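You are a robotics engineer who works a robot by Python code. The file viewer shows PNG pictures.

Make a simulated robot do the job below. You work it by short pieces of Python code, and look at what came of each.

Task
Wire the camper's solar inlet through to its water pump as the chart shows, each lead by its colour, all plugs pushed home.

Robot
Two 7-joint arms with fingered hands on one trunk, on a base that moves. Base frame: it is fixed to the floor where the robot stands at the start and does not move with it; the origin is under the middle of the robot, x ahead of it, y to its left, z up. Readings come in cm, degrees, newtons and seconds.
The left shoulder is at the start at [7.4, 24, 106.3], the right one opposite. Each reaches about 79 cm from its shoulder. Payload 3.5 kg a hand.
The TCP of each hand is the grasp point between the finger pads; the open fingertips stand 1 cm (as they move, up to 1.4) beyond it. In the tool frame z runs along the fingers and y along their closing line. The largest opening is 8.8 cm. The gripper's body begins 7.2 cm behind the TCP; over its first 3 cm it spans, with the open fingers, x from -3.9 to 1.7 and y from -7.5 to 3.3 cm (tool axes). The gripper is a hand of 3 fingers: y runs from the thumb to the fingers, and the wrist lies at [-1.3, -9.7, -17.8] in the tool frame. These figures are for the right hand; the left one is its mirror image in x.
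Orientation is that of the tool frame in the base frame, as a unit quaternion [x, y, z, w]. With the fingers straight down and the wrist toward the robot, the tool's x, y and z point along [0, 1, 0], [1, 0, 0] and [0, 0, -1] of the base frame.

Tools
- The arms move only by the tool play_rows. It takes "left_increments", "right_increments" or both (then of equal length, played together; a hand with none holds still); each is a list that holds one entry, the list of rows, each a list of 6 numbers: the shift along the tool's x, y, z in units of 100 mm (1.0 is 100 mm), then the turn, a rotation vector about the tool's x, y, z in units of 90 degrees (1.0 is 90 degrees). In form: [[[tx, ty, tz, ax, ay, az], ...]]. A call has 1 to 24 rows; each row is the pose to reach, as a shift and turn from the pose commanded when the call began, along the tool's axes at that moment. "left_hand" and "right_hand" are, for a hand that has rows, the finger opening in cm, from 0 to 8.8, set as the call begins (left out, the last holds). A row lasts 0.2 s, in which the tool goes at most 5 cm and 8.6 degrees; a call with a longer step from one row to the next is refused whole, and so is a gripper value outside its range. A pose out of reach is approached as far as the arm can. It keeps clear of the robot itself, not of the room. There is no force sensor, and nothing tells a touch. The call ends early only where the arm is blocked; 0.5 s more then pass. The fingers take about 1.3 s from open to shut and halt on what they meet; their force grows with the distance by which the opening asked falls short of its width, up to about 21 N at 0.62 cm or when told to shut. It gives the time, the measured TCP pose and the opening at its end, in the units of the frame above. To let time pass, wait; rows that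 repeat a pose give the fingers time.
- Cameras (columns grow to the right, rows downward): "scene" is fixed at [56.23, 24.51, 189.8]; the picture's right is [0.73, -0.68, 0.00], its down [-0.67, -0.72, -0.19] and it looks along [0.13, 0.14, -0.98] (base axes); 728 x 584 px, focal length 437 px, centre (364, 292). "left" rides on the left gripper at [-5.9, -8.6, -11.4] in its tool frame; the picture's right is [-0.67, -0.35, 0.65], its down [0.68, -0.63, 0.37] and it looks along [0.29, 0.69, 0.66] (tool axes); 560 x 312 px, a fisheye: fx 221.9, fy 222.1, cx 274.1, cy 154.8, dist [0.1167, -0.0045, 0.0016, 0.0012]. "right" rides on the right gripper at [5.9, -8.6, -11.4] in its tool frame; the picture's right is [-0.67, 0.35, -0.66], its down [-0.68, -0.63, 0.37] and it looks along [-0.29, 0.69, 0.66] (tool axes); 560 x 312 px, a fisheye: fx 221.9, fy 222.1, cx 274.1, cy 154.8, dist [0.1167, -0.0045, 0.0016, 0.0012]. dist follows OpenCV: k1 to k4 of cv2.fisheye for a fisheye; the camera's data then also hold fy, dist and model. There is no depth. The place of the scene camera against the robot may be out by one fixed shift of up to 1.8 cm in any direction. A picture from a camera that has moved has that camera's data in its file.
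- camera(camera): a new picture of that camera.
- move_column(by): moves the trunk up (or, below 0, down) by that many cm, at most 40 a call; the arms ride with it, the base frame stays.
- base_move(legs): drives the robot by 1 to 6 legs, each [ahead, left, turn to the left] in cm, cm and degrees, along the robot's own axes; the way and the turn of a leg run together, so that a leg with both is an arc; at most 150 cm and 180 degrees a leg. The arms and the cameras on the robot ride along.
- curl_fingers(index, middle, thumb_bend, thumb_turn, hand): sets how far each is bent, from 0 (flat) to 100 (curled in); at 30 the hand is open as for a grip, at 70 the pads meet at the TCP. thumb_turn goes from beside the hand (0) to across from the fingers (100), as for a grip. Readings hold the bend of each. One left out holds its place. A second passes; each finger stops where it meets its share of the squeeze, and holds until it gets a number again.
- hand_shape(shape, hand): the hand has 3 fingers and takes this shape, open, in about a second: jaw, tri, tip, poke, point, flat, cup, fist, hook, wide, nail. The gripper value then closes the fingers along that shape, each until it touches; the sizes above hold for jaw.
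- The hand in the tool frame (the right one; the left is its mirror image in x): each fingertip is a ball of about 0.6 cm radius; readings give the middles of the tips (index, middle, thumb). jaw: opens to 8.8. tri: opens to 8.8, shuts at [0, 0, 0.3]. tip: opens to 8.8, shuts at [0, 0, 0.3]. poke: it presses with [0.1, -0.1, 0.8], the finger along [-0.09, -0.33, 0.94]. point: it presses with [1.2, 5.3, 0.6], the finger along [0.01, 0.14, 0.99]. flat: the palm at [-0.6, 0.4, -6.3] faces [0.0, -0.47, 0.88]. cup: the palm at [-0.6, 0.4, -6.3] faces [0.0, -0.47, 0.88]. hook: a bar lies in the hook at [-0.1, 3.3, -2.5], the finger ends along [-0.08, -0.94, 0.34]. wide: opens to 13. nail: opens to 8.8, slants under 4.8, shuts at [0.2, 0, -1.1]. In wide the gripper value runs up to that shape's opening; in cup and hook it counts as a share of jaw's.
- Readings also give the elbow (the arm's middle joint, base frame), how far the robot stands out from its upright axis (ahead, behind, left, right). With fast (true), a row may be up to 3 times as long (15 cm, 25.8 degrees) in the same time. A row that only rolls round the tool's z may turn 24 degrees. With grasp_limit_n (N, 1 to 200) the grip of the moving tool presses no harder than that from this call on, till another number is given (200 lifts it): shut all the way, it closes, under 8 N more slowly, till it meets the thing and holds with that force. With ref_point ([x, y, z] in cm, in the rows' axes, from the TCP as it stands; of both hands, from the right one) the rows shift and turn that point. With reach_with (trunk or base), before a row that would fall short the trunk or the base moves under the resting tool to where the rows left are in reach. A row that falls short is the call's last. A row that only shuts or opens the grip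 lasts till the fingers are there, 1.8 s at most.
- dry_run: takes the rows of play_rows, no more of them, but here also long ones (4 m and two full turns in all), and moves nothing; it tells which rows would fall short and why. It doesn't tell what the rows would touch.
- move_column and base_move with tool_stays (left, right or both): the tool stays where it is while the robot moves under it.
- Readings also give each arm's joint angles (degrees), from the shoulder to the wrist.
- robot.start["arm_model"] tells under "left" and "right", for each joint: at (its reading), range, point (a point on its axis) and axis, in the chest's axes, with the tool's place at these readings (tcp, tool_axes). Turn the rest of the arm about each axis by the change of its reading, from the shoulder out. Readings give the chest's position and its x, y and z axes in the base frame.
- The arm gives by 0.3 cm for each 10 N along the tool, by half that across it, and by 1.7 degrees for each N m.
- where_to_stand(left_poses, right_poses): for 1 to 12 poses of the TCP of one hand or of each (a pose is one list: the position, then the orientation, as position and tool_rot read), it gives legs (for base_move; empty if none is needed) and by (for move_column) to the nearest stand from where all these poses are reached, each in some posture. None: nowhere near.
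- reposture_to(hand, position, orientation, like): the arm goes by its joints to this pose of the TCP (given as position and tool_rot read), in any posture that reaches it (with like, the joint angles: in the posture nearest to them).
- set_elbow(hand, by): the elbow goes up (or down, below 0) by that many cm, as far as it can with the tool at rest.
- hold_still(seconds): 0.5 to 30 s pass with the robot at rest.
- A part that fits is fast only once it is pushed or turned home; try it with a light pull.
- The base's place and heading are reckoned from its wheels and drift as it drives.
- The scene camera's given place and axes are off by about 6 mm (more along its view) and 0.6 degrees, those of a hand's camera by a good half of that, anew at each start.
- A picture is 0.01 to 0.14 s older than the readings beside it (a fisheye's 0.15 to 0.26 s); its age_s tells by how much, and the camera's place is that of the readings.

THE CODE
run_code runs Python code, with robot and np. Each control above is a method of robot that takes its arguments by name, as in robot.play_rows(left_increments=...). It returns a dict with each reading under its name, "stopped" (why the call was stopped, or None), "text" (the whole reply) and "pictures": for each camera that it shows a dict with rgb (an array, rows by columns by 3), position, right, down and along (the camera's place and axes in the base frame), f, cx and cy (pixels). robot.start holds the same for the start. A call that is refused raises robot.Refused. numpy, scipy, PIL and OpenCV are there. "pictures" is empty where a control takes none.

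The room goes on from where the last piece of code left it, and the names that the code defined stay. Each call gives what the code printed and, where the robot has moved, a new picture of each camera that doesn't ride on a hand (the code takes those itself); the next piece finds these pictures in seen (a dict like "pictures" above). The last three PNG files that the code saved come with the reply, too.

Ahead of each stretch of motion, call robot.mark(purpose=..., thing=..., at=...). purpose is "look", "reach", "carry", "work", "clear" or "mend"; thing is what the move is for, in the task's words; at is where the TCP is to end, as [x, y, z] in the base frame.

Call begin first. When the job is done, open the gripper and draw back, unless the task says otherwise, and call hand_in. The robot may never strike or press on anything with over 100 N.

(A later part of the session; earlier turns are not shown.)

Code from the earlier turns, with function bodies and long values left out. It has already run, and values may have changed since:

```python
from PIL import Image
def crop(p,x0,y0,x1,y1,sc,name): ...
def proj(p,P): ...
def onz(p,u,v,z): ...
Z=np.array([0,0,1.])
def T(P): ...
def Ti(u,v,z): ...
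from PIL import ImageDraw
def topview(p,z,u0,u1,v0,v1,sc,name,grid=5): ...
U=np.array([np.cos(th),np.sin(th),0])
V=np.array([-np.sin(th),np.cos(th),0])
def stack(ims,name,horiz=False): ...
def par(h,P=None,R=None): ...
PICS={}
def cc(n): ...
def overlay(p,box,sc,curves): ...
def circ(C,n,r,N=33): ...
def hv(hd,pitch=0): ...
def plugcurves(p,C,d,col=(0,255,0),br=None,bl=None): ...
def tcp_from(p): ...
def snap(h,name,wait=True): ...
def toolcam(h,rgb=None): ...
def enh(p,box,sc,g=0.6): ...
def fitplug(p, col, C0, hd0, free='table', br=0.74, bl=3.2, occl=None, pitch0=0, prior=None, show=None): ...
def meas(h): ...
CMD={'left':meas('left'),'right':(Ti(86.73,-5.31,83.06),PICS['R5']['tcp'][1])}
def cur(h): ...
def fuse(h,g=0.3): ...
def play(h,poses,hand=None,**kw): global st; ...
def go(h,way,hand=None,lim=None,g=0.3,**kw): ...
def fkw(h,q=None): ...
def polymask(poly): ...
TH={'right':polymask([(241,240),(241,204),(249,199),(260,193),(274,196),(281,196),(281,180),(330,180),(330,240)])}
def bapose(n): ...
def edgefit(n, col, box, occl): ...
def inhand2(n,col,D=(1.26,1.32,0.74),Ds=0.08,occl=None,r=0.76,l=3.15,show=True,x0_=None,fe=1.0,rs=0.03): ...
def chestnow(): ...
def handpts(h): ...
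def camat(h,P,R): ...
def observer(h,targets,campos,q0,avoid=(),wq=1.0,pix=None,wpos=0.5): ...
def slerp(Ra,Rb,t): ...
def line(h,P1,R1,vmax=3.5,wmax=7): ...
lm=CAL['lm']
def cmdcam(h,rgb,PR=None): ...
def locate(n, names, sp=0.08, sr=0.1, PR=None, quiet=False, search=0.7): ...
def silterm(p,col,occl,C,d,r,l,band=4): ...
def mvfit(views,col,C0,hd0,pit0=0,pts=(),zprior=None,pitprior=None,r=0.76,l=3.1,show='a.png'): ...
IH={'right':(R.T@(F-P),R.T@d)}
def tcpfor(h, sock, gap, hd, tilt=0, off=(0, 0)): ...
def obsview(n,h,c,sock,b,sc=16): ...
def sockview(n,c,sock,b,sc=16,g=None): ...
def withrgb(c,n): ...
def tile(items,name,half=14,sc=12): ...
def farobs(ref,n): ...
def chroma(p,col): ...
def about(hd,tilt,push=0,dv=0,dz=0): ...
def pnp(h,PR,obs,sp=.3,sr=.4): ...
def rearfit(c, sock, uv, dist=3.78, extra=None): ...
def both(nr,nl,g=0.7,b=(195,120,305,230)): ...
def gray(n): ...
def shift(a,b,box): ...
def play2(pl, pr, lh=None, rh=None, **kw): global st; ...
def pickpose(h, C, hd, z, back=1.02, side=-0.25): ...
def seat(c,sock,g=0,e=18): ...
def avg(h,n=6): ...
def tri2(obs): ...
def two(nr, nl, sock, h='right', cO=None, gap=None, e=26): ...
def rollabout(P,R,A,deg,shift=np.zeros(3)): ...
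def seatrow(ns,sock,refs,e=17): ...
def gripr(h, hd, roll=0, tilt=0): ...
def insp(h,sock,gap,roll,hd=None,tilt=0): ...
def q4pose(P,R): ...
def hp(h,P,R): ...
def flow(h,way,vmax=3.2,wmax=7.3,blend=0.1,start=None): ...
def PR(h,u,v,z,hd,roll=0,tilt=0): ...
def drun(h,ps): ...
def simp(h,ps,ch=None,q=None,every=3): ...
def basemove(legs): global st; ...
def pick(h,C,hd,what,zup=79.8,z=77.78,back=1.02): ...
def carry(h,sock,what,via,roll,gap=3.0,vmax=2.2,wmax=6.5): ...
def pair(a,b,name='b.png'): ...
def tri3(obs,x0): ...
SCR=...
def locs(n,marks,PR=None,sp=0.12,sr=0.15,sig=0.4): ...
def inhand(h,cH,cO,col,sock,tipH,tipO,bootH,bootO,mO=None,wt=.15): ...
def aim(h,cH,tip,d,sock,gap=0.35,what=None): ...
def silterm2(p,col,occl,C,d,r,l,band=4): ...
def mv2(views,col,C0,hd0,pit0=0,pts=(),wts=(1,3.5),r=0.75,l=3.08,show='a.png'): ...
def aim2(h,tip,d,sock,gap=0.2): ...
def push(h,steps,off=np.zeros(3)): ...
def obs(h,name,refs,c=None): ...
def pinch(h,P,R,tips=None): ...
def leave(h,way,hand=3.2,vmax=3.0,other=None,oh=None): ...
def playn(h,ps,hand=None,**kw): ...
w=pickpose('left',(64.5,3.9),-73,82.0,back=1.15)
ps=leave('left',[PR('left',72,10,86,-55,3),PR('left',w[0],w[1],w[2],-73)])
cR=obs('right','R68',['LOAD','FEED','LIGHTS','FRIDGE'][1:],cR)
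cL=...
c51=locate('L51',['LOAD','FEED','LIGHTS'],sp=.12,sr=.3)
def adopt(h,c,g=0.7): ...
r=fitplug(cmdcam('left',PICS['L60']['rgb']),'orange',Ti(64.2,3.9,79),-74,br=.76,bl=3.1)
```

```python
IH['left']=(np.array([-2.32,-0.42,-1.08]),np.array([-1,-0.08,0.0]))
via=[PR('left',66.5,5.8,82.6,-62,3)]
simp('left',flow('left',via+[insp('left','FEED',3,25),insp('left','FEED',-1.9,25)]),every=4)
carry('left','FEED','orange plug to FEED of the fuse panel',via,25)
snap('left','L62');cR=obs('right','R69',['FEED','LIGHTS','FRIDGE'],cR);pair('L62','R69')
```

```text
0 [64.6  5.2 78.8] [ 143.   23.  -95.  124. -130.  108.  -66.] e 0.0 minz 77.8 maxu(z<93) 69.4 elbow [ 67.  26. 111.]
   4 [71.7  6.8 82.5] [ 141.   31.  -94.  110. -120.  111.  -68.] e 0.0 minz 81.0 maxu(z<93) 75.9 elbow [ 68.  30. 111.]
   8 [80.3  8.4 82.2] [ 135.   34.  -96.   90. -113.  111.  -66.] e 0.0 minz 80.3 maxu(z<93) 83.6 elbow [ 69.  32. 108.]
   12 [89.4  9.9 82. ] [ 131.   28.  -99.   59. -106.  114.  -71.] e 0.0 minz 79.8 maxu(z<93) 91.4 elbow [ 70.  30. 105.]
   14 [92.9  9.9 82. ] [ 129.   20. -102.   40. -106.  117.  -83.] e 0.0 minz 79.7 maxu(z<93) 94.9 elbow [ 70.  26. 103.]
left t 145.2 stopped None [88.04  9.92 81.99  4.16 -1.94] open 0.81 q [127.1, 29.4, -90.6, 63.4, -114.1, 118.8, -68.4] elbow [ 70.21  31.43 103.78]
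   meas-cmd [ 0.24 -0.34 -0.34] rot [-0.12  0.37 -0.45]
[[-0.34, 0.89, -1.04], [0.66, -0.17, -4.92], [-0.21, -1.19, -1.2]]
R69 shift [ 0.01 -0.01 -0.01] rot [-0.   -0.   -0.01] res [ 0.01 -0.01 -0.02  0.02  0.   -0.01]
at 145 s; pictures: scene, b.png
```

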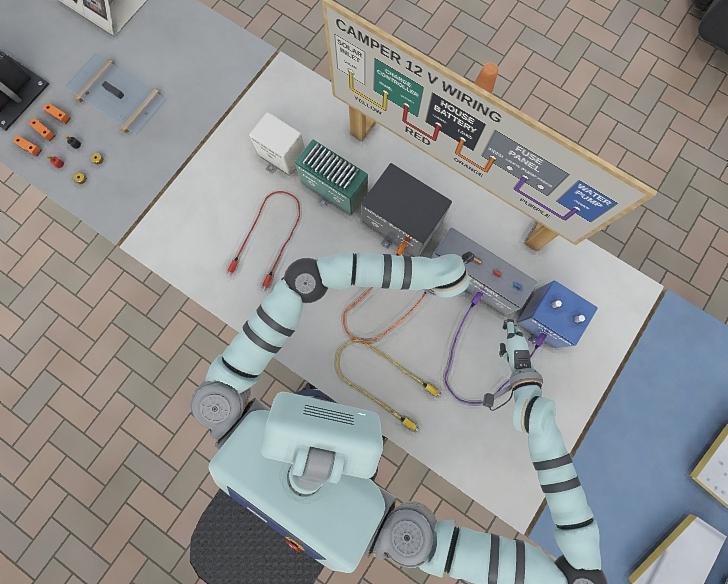

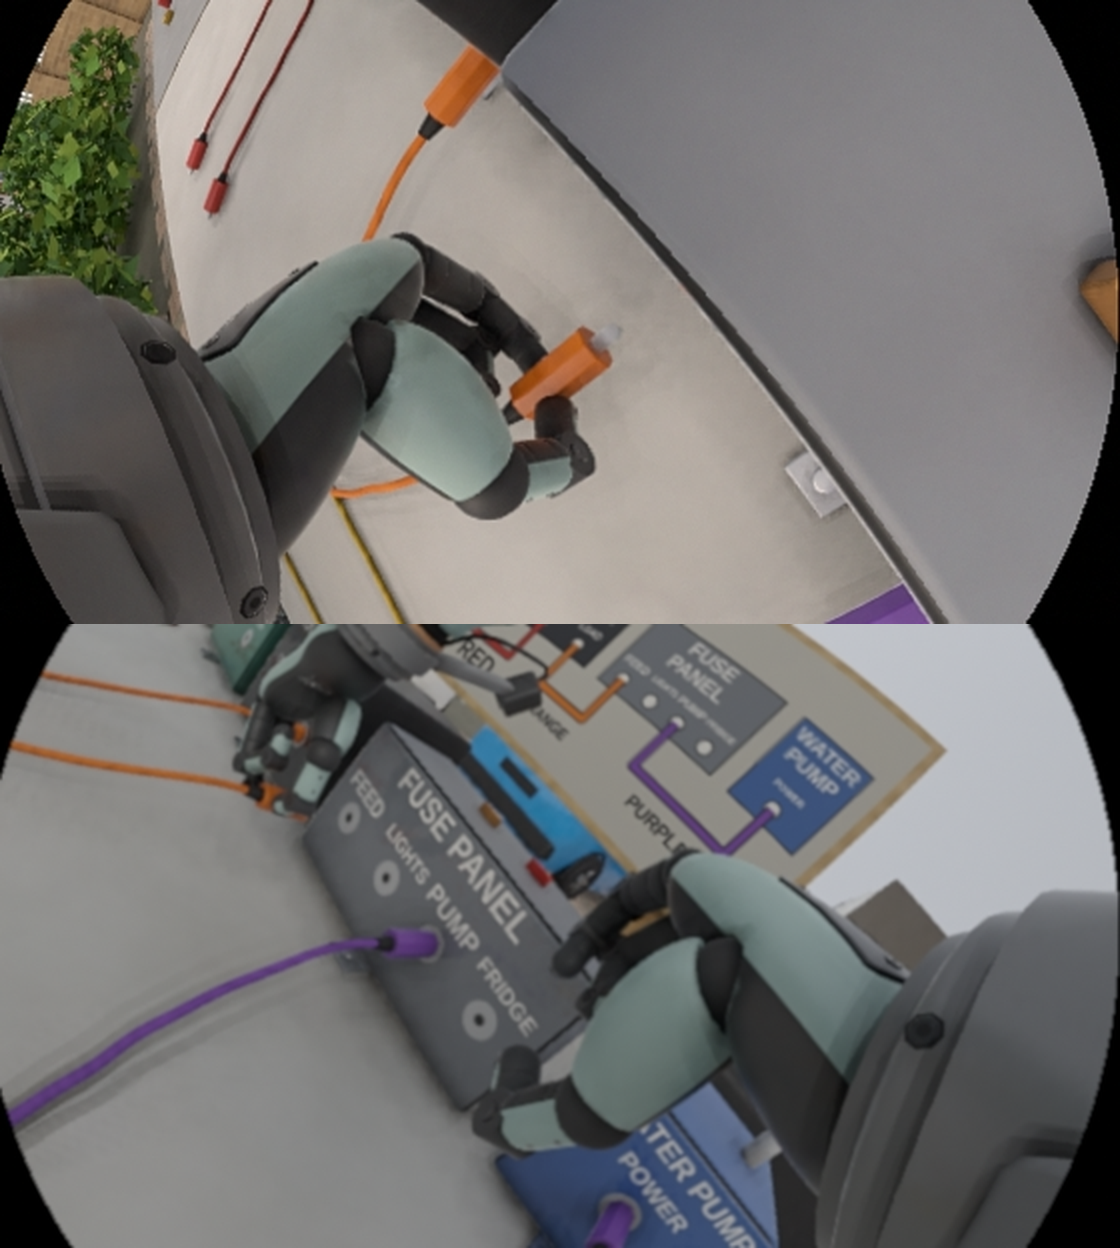

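```python
CMD['left']=meas('left')
cH=cmdcam('left',PICS['L62']['rgb']);P,R=CMD['left']
Ft,dt=IH['left'];C=P+R@(Ft-1.53*dt);d=R@dt
b=(112,68,180,110);im1=overlay(enh(cR,b,1,.7),b,12,plugcurves(cR,C,d,br=.75,bl=3.06))
b=(245,148,325,222);im2=overlay(enh(cH,b,1,.9),b,7,plugcurves(cH,C,d,br=.75,bl=3.06))
stack([im1,im2],'a.png',True)
b=(390,222,430,262);im1=overlay(enh(cH,b,1,1),b,16,[(circ(SCR['fuse'],Z+1e-3*U,0.45),(255,0,0))])
b=(200,15,262,80);im2=overlay(enh(cH,b,1,1),b,10,plugcurves(cH,lm['LOAD']-1.6*U,U,br=.75,bl=3.06)[:4])
stack([im1,im2],'b.png',True);print(proj(cH,SCR['fuse']))
```

```text
[411.53 240.18]
at 145 s; pictures: a.png, b.png
```

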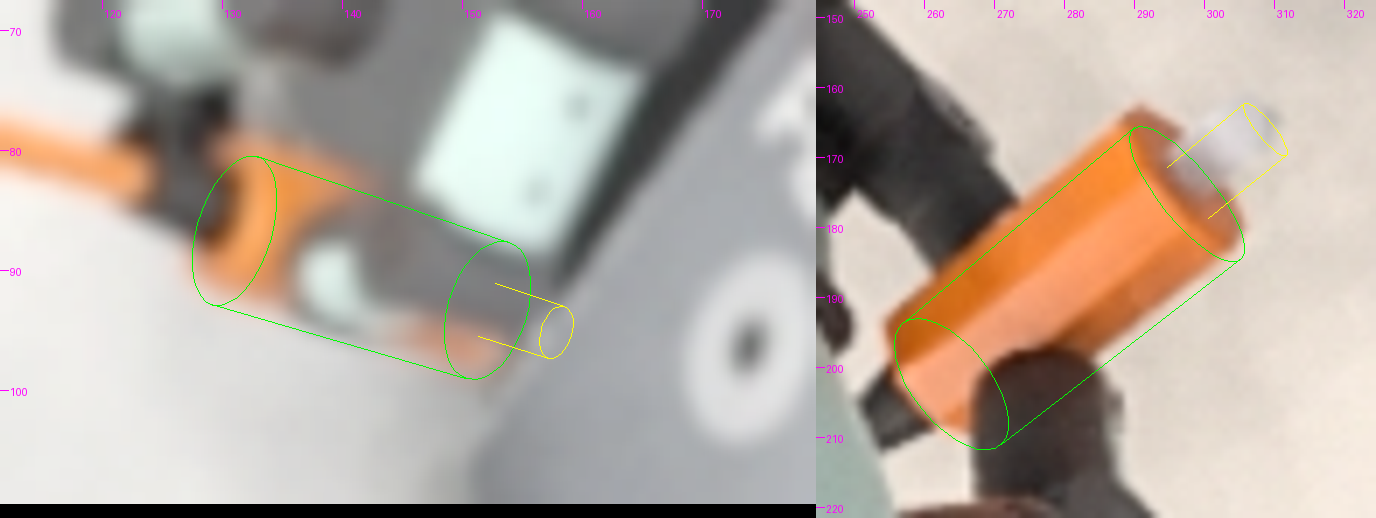

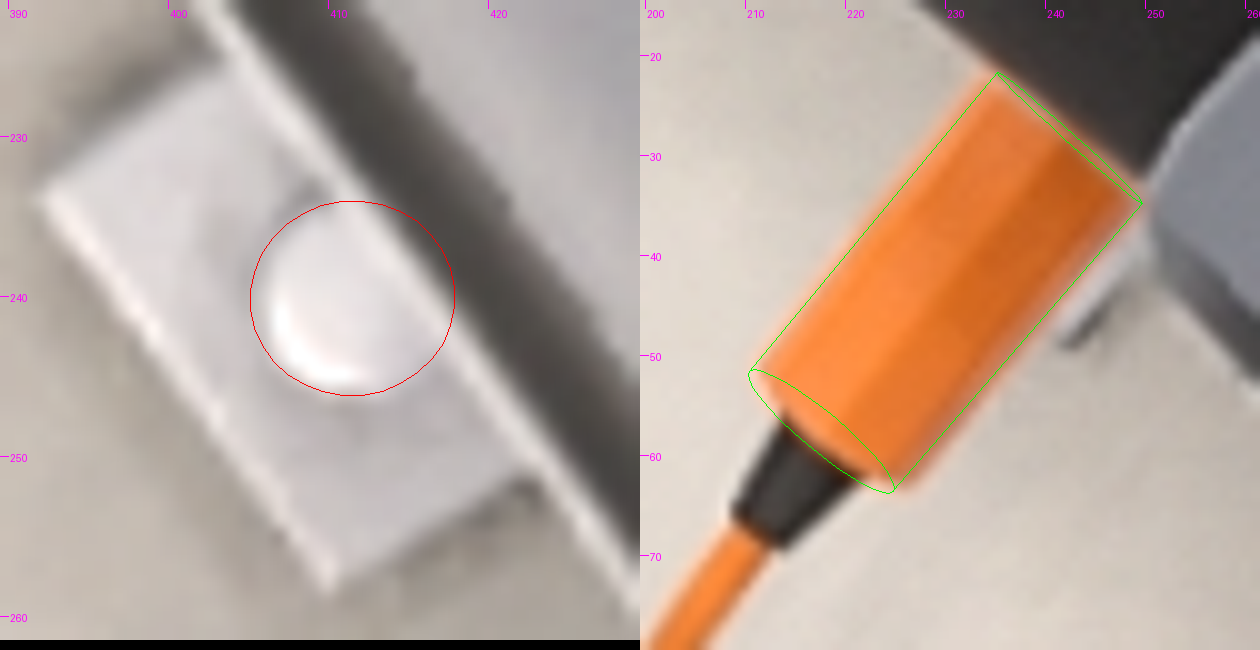

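```python
cH=locs('L62',[('fuse',(411.7,240.4))])
mO=polymask([(136,88),(140,84),(143,82),(146,75),(170,75),(158,90),(155,95),(150,93.5),(145,95),(140,96),(136,93)])
Sk=lm['FEED']
F,d=mv2([(cH,TH['left']),(cR,mO)],'orange',C,0,0,wts=(1,2),pts=[(cH,0.9,(309.3,163.3),.4),(cH,-4.1,(251.7,208.7),.6),(cR,-4.1,(123.7,82.6),.25)])
Pc,Rc=cH['tcp'];print('tip-socket',T(F+d*.9-Sk),'in hand',Rc.T@(F-Pc),Rc.T@d)
m,l=pinch('left',Pc,Rc);print('pinch',T(m-Sk),T(l),'axis at pinch',T(F+d*((m-F)@d)-Sk))
```

```text
L62 true-CMD [0.   0.03 0.05] rot [0. 0. 0.] res [-0.02 -0.02]
C [89.14  9.98 82.83] hd,pitch [-0.78 -1.54] dil [0.08 0.01]
tip-socket [-2.71 -0.21 -0.3 ] in hand [-2.37 -0.32 -1.16] [-1.   -0.08  0.02]
pinch [-5.71 -0.2  -0.31] [-0.03  1.82 -1.03] axis at pinch [-5.71 -0.17 -0.22]
at 145 s; pictures: a.png
```

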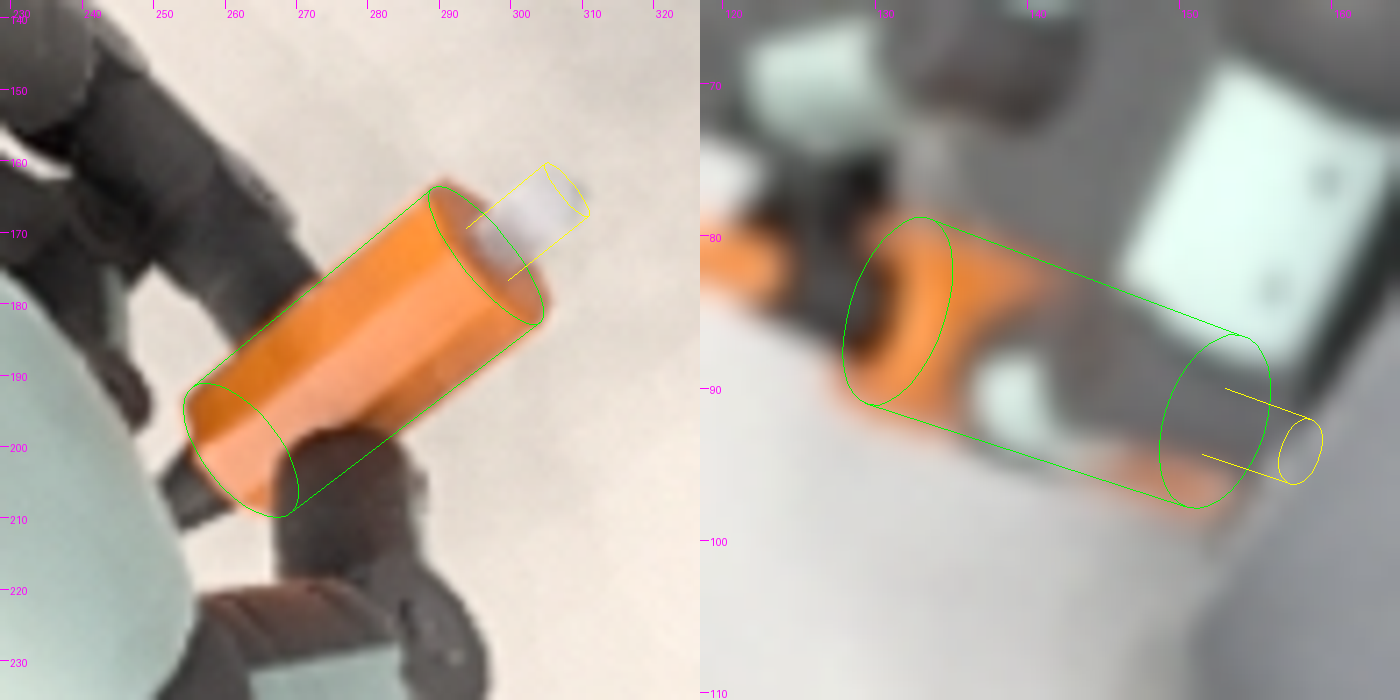

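```python
aim('left',cH,Sk+Ti(-2.72,-.19,-.35),hv(-1.5,-2.2),'FEED',gap=0.25)
snap('left','L63');cR=obs('right','R70',['LIGHTS','FRIDGE'],cR)
m,l=pinch('left',*meas('left'));print('pinch',T(m-Sk),T(l))
two('L63','R70','FEED',h='left',cO=cR,e=24)
```

```text
left 7 every row is in reach
left t 147.1 stopped None [90.8   9.68 81.87  5.2  -0.12] open 0.81 q [127.2, 27.4, -91.6, 57.3, -115.0, 117.6, -69.8] elbow [ 69.71  30.23 103.81]
   meas-cmd [-0.21  0.23 -0.04] rot [ 0.07 -0.26 -0.04]
[[-0.34, 0.89, -1.04], [0.66, -0.17, -4.92], [-0.21, -1.19, -1.2]] fk-cmd [-0.41 -0.01  0.31  0.25  0.46]
R70 shift [-0.01  0.01  0.01] rot [-0.01 -0.    0.01] res [-0.01 -0.    0.01 -0.  ]
pinch [-3.46  0.11 -0.16] [-0.03  1.82 -1.03]
at 147 s; pictures: scene, a.png
```

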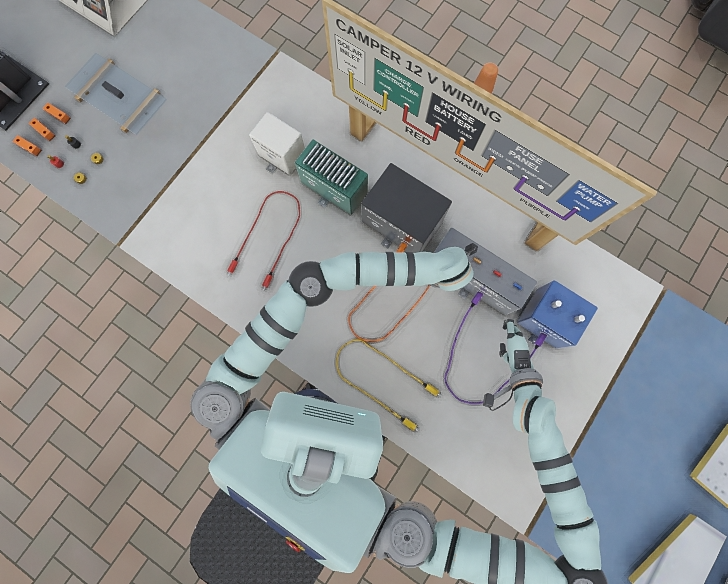

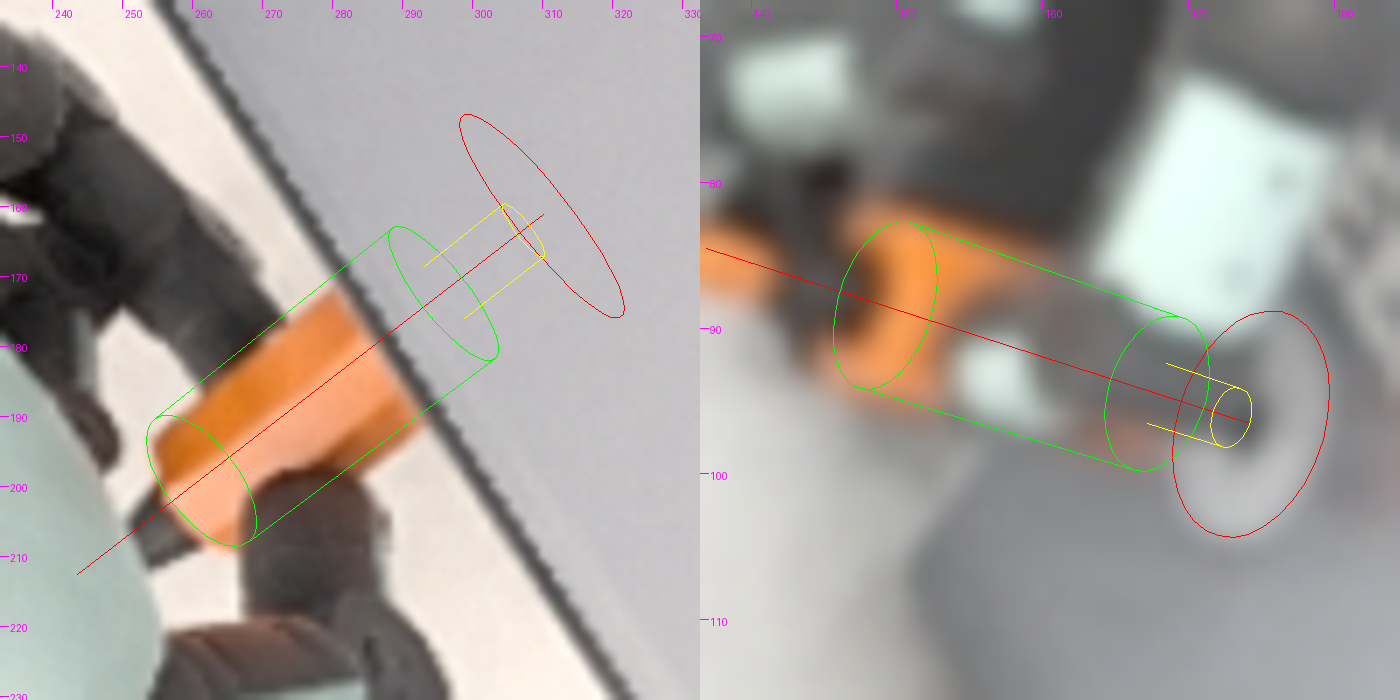

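```python
pair('L62','L63')
c=cmdcam('left',PICS['L63']['rgb'])
bt=onz(cH,210.5,67.6,83.07);print(T(bt),proj(c,bt),proj(cmdcam('left',PICS['L63']['rgb'],meas('left')),bt))
tile([('L62',(211,67)),('L63',tuple(proj(c,bt)))],'a.png')
```

```text
[90.14 21.17 83.07] [196.94  87.96] [199.17  87.82]
at 147 s; pictures: b.png, a.png
```

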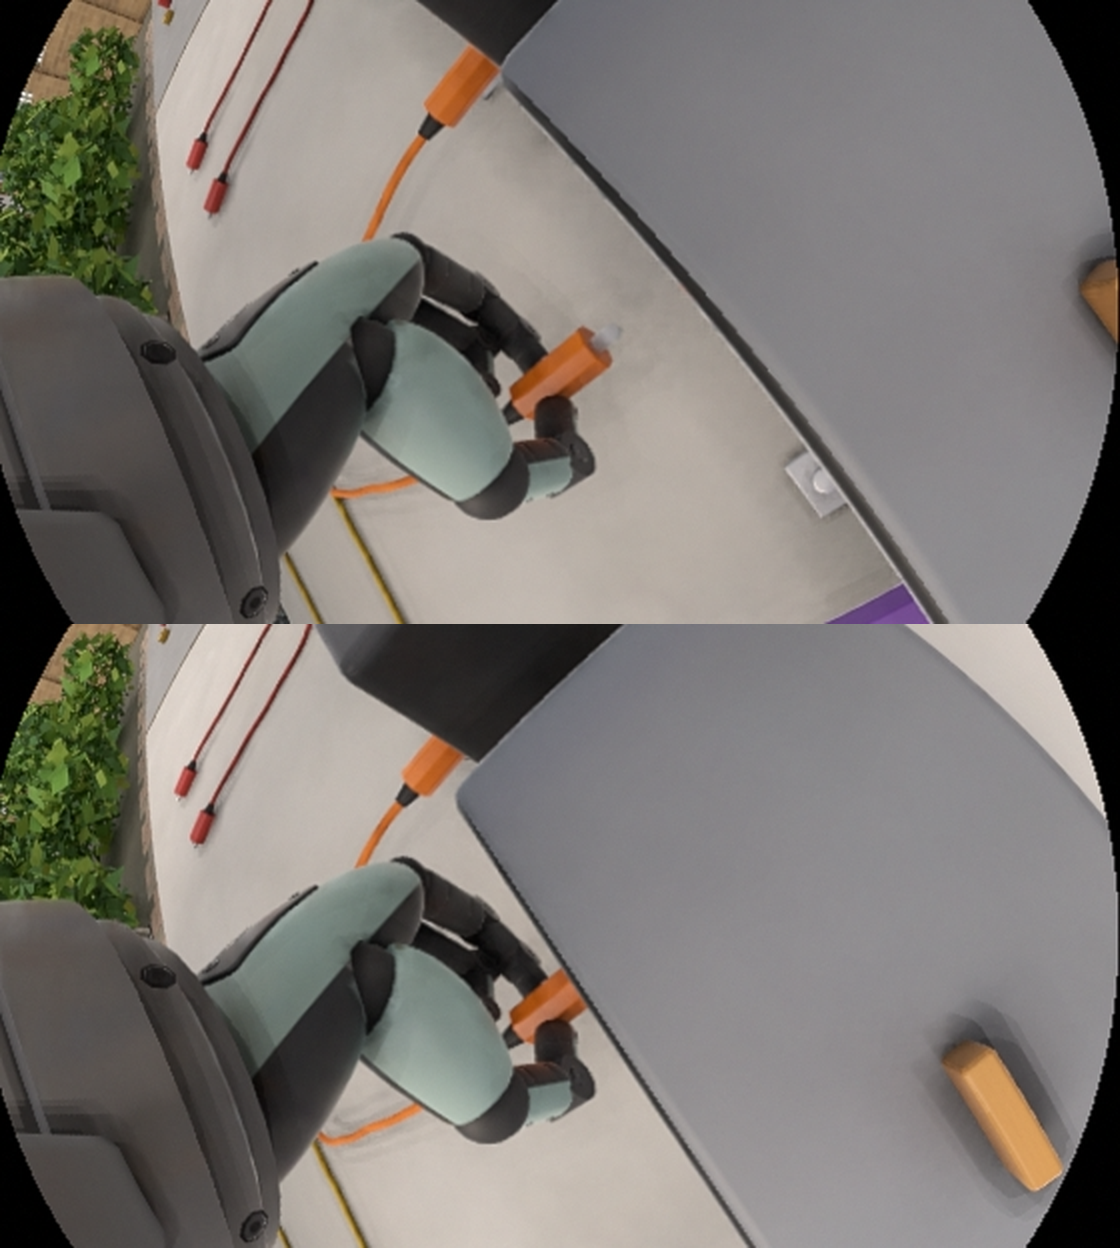

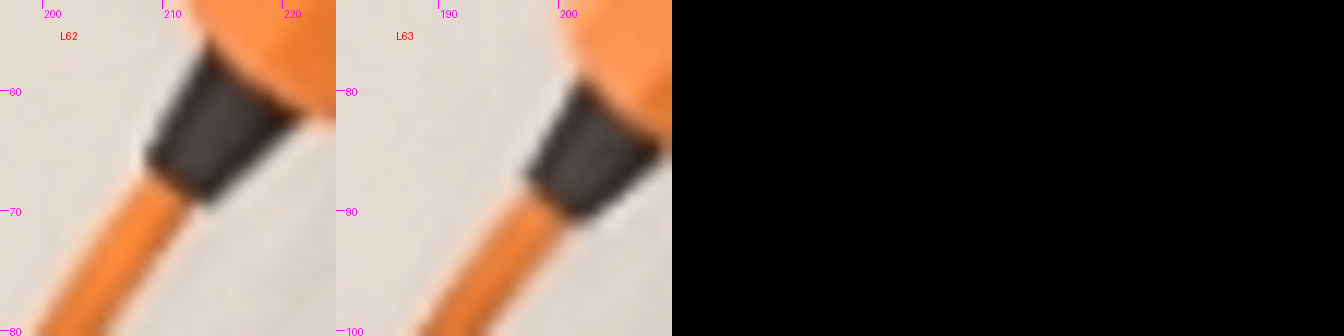

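```python
bt=onz(cH,211.0,67.7,83.07)
cH2=locs('L63',[(bt,(199.6,89.2))],sig=.3)
mH=TH['left']|polymask([(250,128),(340,128),(340,230),(320,230),(293,190),(279,171)])
mO=polymask([(153,92),(157,87),(160,85.5),(164,75),(185,75),(180,92),(172,98),(166,97),(162,97.5),(157,97),(153.5,95)])
Ft,dt=IH['left'];Pc,Rc=cH2['tcp']
print('tip by in-hand model',T(Pc+Rc@(Ft+.9*dt)-Sk))
F,d=mv2([(cH2,mH),(cR,mO)],'orange',Pc+Rc@(Ft-1.53*dt),0,0,wts=(1,2),pts=[(cH2,0.9,(309.3,163.3),.4),(cH2,-4.1,(251.7,208.7),.6),(cR,-4.1,(141.7,86.5),.25)])
print('tip-socket',T(F+d*.9-Sk),'in hand',Rc.T@(F-Pc),Rc.T@d)
```

```text
L63 true-CMD [-0.1   0.22  0.05] rot [ 0.02  0.01 -0.  ] res [-0.05 -0.04]
tip by in-hand model [-0.35  0.22  0.06]
C [91.6  10.26 83.22] hd,pitch [0.45 4.1 ] dil [0.29 0.72]
tip-socket [-0.26  0.12  0.33] in hand [-2.45 -0.45 -1.34] [-0.99 -0.1  -0.03]
at 147 s; pictures: a.png
```

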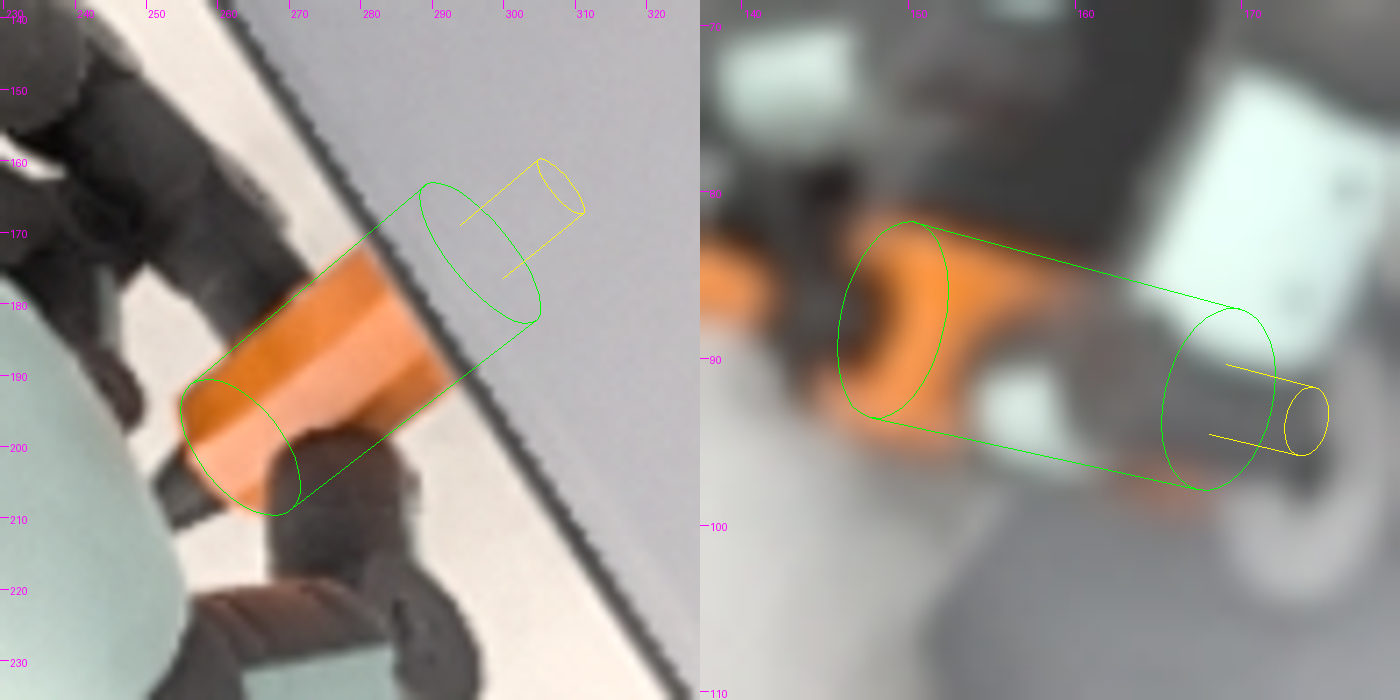

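```python
P,R=CMD['left']
robot.mark(purpose='work',thing='orange plug into FEED of the fuse panel',at=list(map(float,P+1.7*U)))
push('left',(0.05,0.25,0.5,0.75,1.0,1.25),-0.22*V)
snap('left','L64');cR=obs('right','R71',['LIGHTS','FRIDGE'],cR)
m,l=pinch('left',*meas('left'));print('pinch',T(m-Sk),T(l))
two('L64','R71','FEED',h='left',cO=cR,e=24,gap=0)
```

```text
left t 148.5 stopped None [92.05  9.46 81.87  5.2  -0.12] open 0.79 q [127.2, 24.7, -92.7, 51.4, -114.6, 117.9, -73.2] elbow [ 69.97  28.95 103.31]
[[-0.34, 0.89, -1.04], [0.66, -0.17, -4.92], [-0.21, -1.19, -1.2]] fk-cmd [-0.81  0.07  0.16  0.38  0.32]
   meas-cmd [-0.42  0.21 -0.12] rot [ 0.06 -0.21  0.16]
R71 shift [-0.05  0.01  0.04] rot [0.02 0.01 0.02] res [-0.01 -0.03  0.01  0.02]
pinch [-2.42 -0.13 -0.24] [-0.04  1.82 -1.03]
at 148 s; pictures: scene, a.png
```

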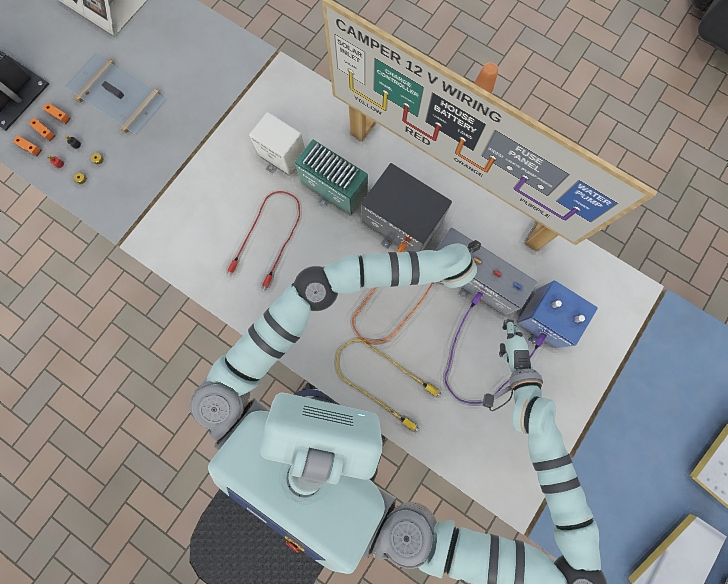

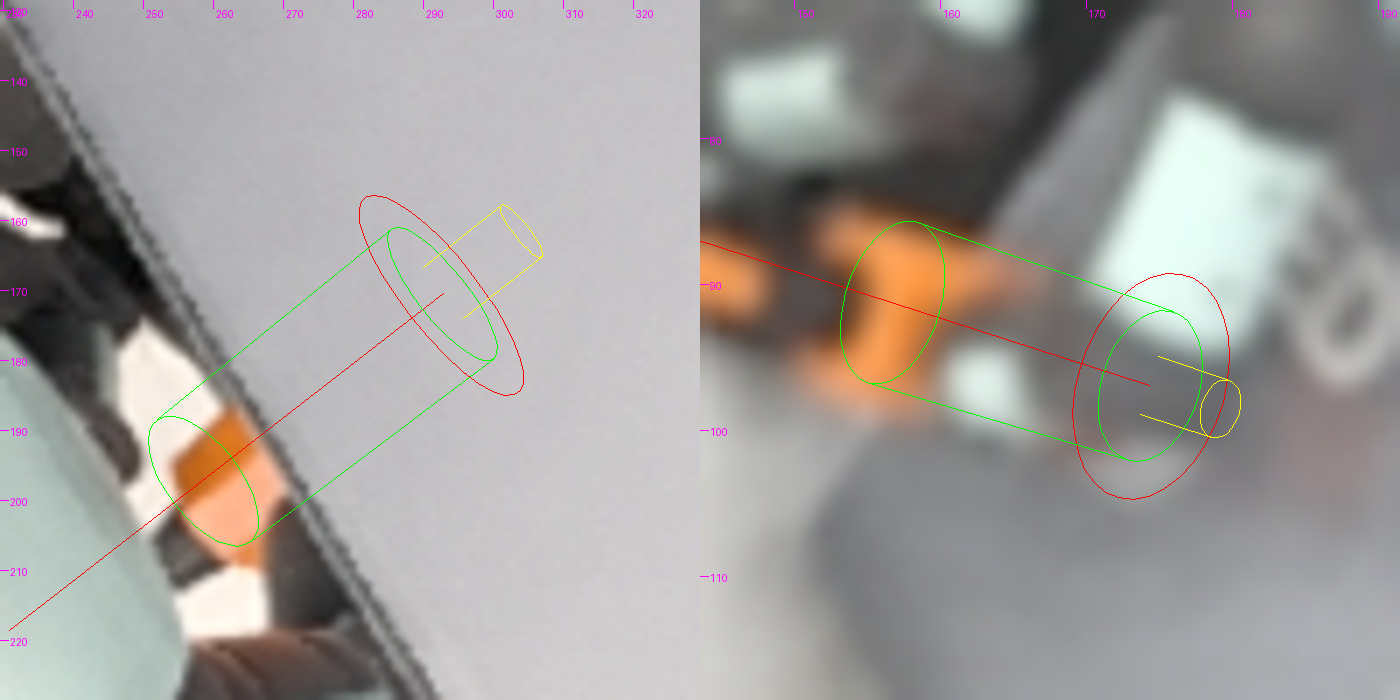

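```python
push('left',(0.15,0.35,0.55),0.1*Z)
snap('left','L65');cR=obs('right','R72',['LIGHTS','FRIDGE'],cR)
m,l=pinch('left',*meas('left'));print('pinch',T(m-Sk),T(l))
seatrow(['R70','R71','R72'],'FEED',['LIGHTS','FRIDGE'],e=20)
```

```text
left t 149.2 stopped None [92.6   9.46 81.97  5.2  -0.12] open 0.8 q [127.4, 23.7, -93.2, 48.7, -114.4, 118.2, -75.1] elbow [ 69.53  28.45 103.12]
[[-0.29, 0.9, -1.02], [0.66, -0.17, -4.92], [-0.05, -1.19, -1.23]] fk-cmd [-0.85  0.11  0.26  0.36  0.31]
   meas-cmd [-0.53  0.11 -0.06] rot [-0.07 -0.07  0.25]
R72 shift [-0.03  0.01  0.03] rot [0.01 0.   0.02] res [-0.01 -0.01  0.01  0.01]
pinch [-2.07 -0.23 -0.07] [ 0.07  1.81 -1.08]
at 149 s; pictures: scene, a.png
```

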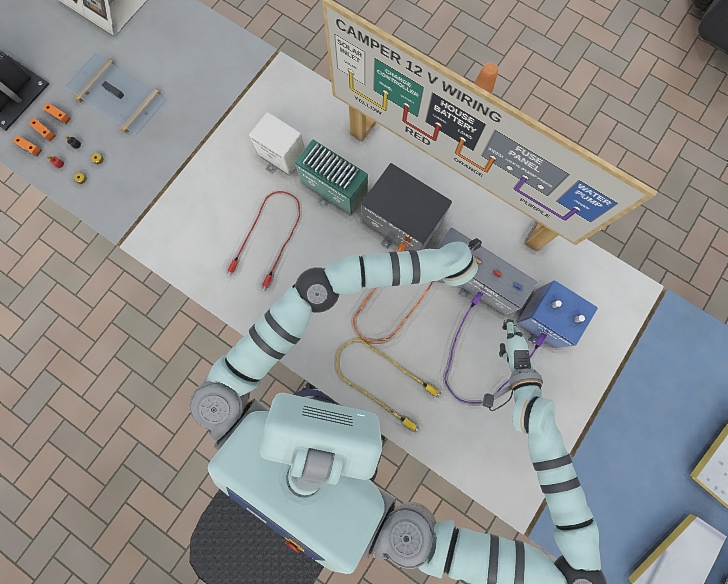

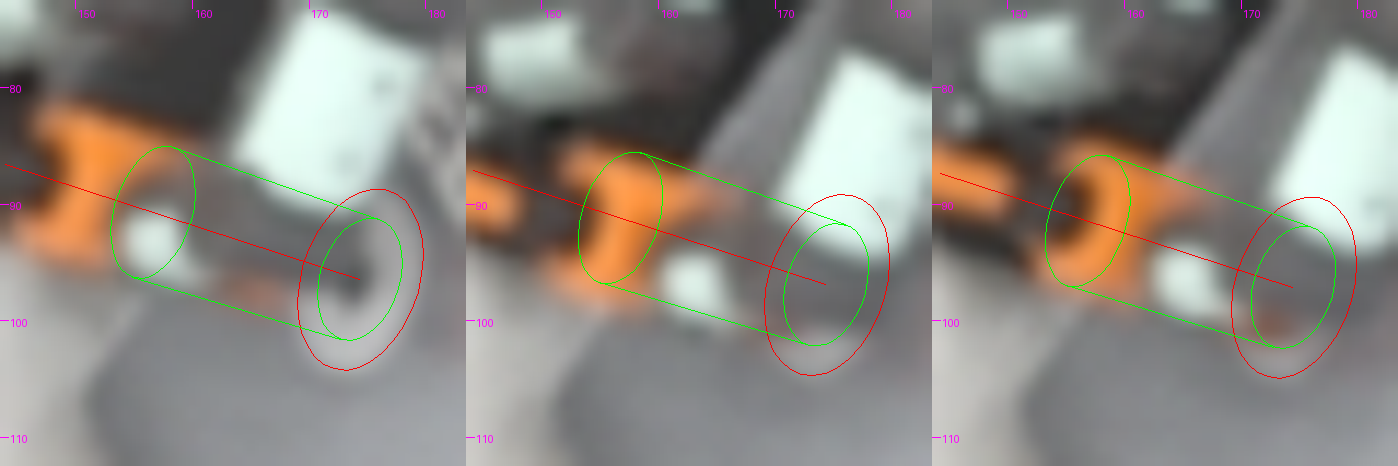

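```python
push('left',(0.18,))
cR=obs('right','R73',['LIGHTS','FRIDGE'],cR)
P,R=CMD['left'];robot.mark(purpose='work',thing='light pull on the orange plug in FEED',at=list(map(float,P-1.0*U)))
push('left',(-0.4,-0.8,-1.0),0.05*V)
cR=obs('right','R74',['LIGHTS','FRIDGE'],cR)
seatrow(['R72','R73','R74'],'FEED',['LIGHTS','FRIDGE'],e=18)
topview(seen['scene'],78.6,50,100,-15,75,14,'b.png')
```

```text
left t 149.6 stopped None [92.78  9.46 81.97  5.2  -0.12] open 0.75 q [127.3, 23.5, -93.3, 48.0, -114.4, 118.2, -75.6] elbow [ 70.01  28.1  103.25]
[[-0.29, 0.9, -1.02], [0.66, -0.17, -4.92], [-0.05, -1.19, -1.23]] fk-cmd [-0.81  0.22  0.34  0.38  0.32]
   meas-cmd [-0.6   0.24  0.04] rot [-0.03 -0.25  0.12]
R73 shift [ 0.    0.01 -0.  ] rot [-0. -0.  0.] res [-0.  0. -0. -0.]
left t 150.5 stopped None [91.78  9.51 81.97  5.2  -0.12] open 0.8 q [127.6, 25.3, -92.8, 52.1, -114.5, 117.8, -73.2] elbow [ 69.92  29.43 103.11]
[[-0.3, 0.76, -1.12], [0.66, -0.17, -4.92], [-0.27, -1.17, -1.2]] fk-cmd [-0.3   0.12  0.31  0.14  0.49]
   meas-cmd [ 0.09  0.21 -0.03] rot [ 0.05 -0.3   0.07]
R74 shift [ 0.12 -0.08 -0.11] rot [-0.05 -0.01 -0.07] res [ 0.03  0.06 -0.02 -0.03]
at 150 s; pictures: scene, a.png, b.png
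```

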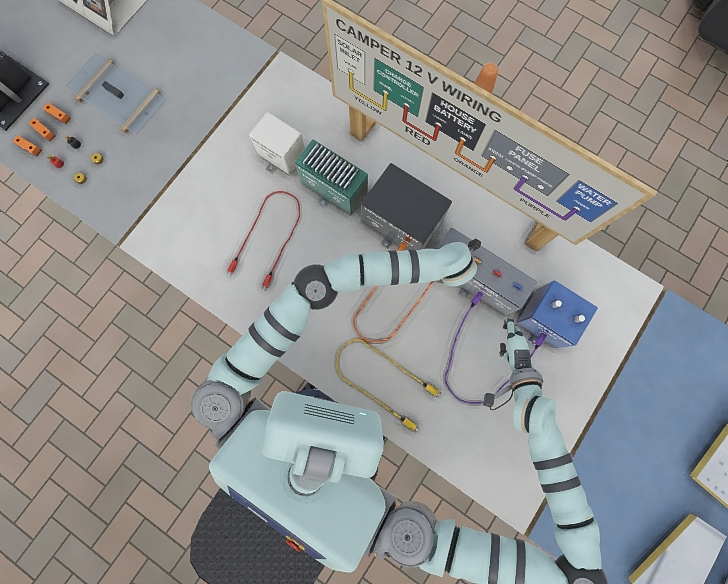

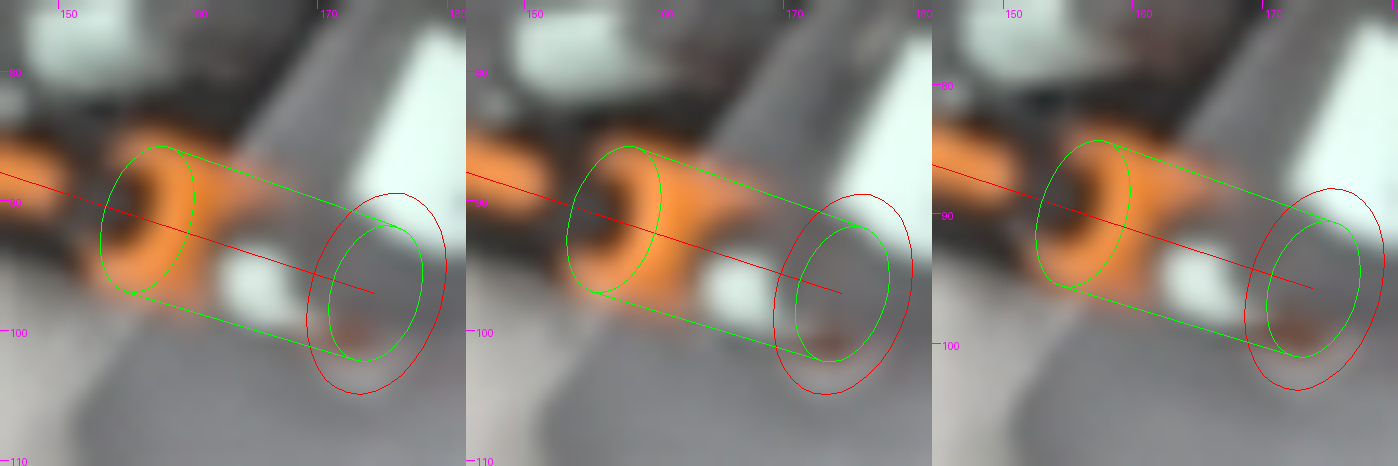

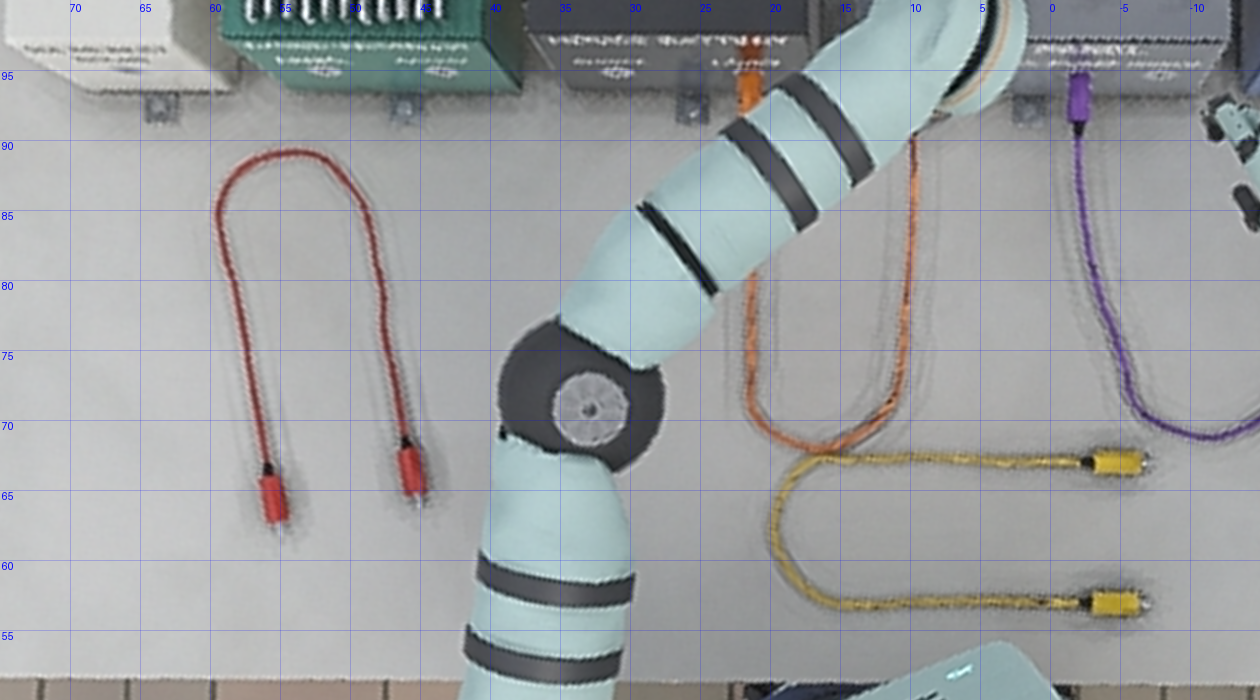

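```python
from scipy.optimize import minimize
from scipy.interpolate import splprep,splev
def rodinit(pts,N=28):
    pts=np.array(pts,float);tck,_=splprep(pts.T,s=0,k=3);D=np.array(splev(np.linspace(0,1,600),tck)).T;s=np.r_[0,np.cumsum(np.linalg.norm(np.diff(D,axis=0),axis=1))]
    X=np.array([np.interp(np.linspace(0,s[-1],N+1),s,D[:,k]) for k in(0,1)]).T;return np.c_[X,np.zeros(N+1)],s[-1]/N
def rodstep(X,l,fix,EI=450,mu=0.7,wp=14,it=250):
    # X[0],X[-1]: plug fronts; the first and last two links are the plugs. fix: {node:pos}
    N=len(X);w=np.full(N,l);w[[0,1,2,-1,-2,-3]]=wp;kb=np.full(N-2,EI/l**3);kb[[0,-1]]*=30
    X0=X.copy();free=np.array([i not in fix for i in range(N)]);X=X.copy()
    for i,p in fix.items():X[i]=p
    nrm=w*(X0[:,2]<0.15)
    def f(x):
        Y=X.copy();Y[free]=x.reshape(-1,3);G=np.zeros_like(Y);e=np.diff(Y,axis=0);L=np.linalg.norm(e,axis=1);ks=1500
        E=.5*ks*((L-l)**2).sum();g=ks*((L-l)/L)[:,None]*e;G[1:]+=g;G[:-1]-=g
        b=Y[2:]-2*Y[1:-1]+Y[:-2];E+=.5*(kb*(b**2).sum(1)).sum();g=kb[:,None]*b;G[2:]+=g;G[:-2]+=g;G[1:-1]-=2*g
        E+=(w*Y[:,2]).sum();G[:,2]+=w;pz=np.minimum(Y[:,2],0);E+=.5*400*(pz**2).sum();G[:,2]+=400*pz
        pu=np.maximum(Y[:,0]-94.4,0);E+=.5*400*(pu**2).sum();G[:,0]+=400*pu
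        dd=Y[:,:2]-X0[:,:2];r=np.sqrt((dd**2).sum(1)+.02**2);E+=(mu*nrm*r).sum();G[:,:2]+=(mu*nrm/r)[:,None]*dd
        return E,G[free].ravel()
    X[free]=minimize(f,X[free].ravel(),jac=True,method='L-BFGS-B',options=dict(maxiter=it)).x.reshape(-1,3);return X
def rodrun(X,l,way,end=0,other=None,n=40,**kw):
    W=np.array(way,float);dl=np.diff(W,axis=0);s=np.r_[0,np.cumsum(np.maximum(np.linalg.norm(dl[:,:3],axis=1),abs(dl[:,3])/4))];out=[]
    N=len(X);ids=lambda e:(0,1,2) if e==0 else (N-1,N-2,N-3)
    for t in np.linspace(0,s[-1],n)[1:]:
        u,v,z,hd=[np.interp(t,s,W[:,k]) for k in range(4)];d=np.array([np.cos(np.radians(hd)),np.sin(np.radians(hd)),0])
        fix={i:np.array([u,v,z-79])+d*(1.5-k*l) for k,i in enumerate(ids(end))}
        if other: fix.update({i:X[i] for i in ids(1-end)})
        X=rodstep(X,l,fix,**kw);out.append(X)
    return out
def roddraw(runs,name='a.png',v0=-10,v1=85,sc=7):
    ims=[]
    for out in runs:
        im=Image.new('RGB',(int((v1-v0)*sc),int(52*sc)),'white');d=ImageDraw.Draw(im);xy=lambda p:((v1-p[1])*sc,(100-p[0])*sc)
        for u in(52,94.3):d.line([xy((u,v0)),xy((u,v1))],fill='gray')
        for v in range(0,85,10):d.text(xy((51,v)),str(v),fill='blue')
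        for k in lm:
            if k.isupper():d.text(xy((97,T(lm[k])[1]+1)),k[:3],fill='black')
        for i,X in enumerate(out):
            if i%8==0 or i==len(out)-1:
                c=(255,0,0) if i==len(out)-1 else (200-int(150*i/len(out)),)*2+(255,);d.line([xy(p) for p in X],fill=c,width=2 if i==len(out)-1 else 1)
                d.line([xy(p) for p in X[:3]],fill=c,width=5);d.line([xy(p) for p in X[-3:]],fill=c,width=5)
        ims.append(im)
    W_,H_=ims[0].size;o=Image.new('RGB',(W_*2,H_*((len(ims)+1)//2)),'white')
    for i,im in enumerate(ims):o.paste(im,(W_*(i%2),H_*(i//2)))
    o.save(name)
# check on the orange lead
Xo,lo=rodinit([(74.5,5.3),(73.6,8.3),(70.5,18),(67.8,27),(63,29),(58.7,24),(60.5,16),(64,5.4),(65,2.4)]);print(lo*28)
ro=rodrun(Xo,lo,[(74,6.8,79,-73),(74,6.8,81,-73),(77,9.6,83,-58),(92.7,21.2,83,0)])
Xr,lr=rodinit([(63.7,54.9),(66.7,55.4),(76,57.2),(86,58.8),(90,54),(86,48.6),(77,47.2),(68.7,45.7),(65.7,45.1)]);print(lr*28)
s0_=(65.2,55.15,79,191);s1_=(65.2,55.15,82,191);e_=(92.7,30.2,83,0)
A1=rodrun(Xr,lr,[s0_,s1_,(63,61,85,120),(70,63,85,50),(80,48,85,0),(86,32,83,0),e_],n=56)
A2=rodrun(Xr,lr,[s0_,s1_,(86,31,84,0),e_],n=56)
A3=rodrun(Xr,lr,[s0_,s1_,(64,50,86,160),(68,36,86,90),(80,30,84,10),e_],n=56)
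roddraw([ro,A1,A2,A3])
```

```text
57.905524605194074
57.19603890668174
at 150 s; pictures: a.png
```

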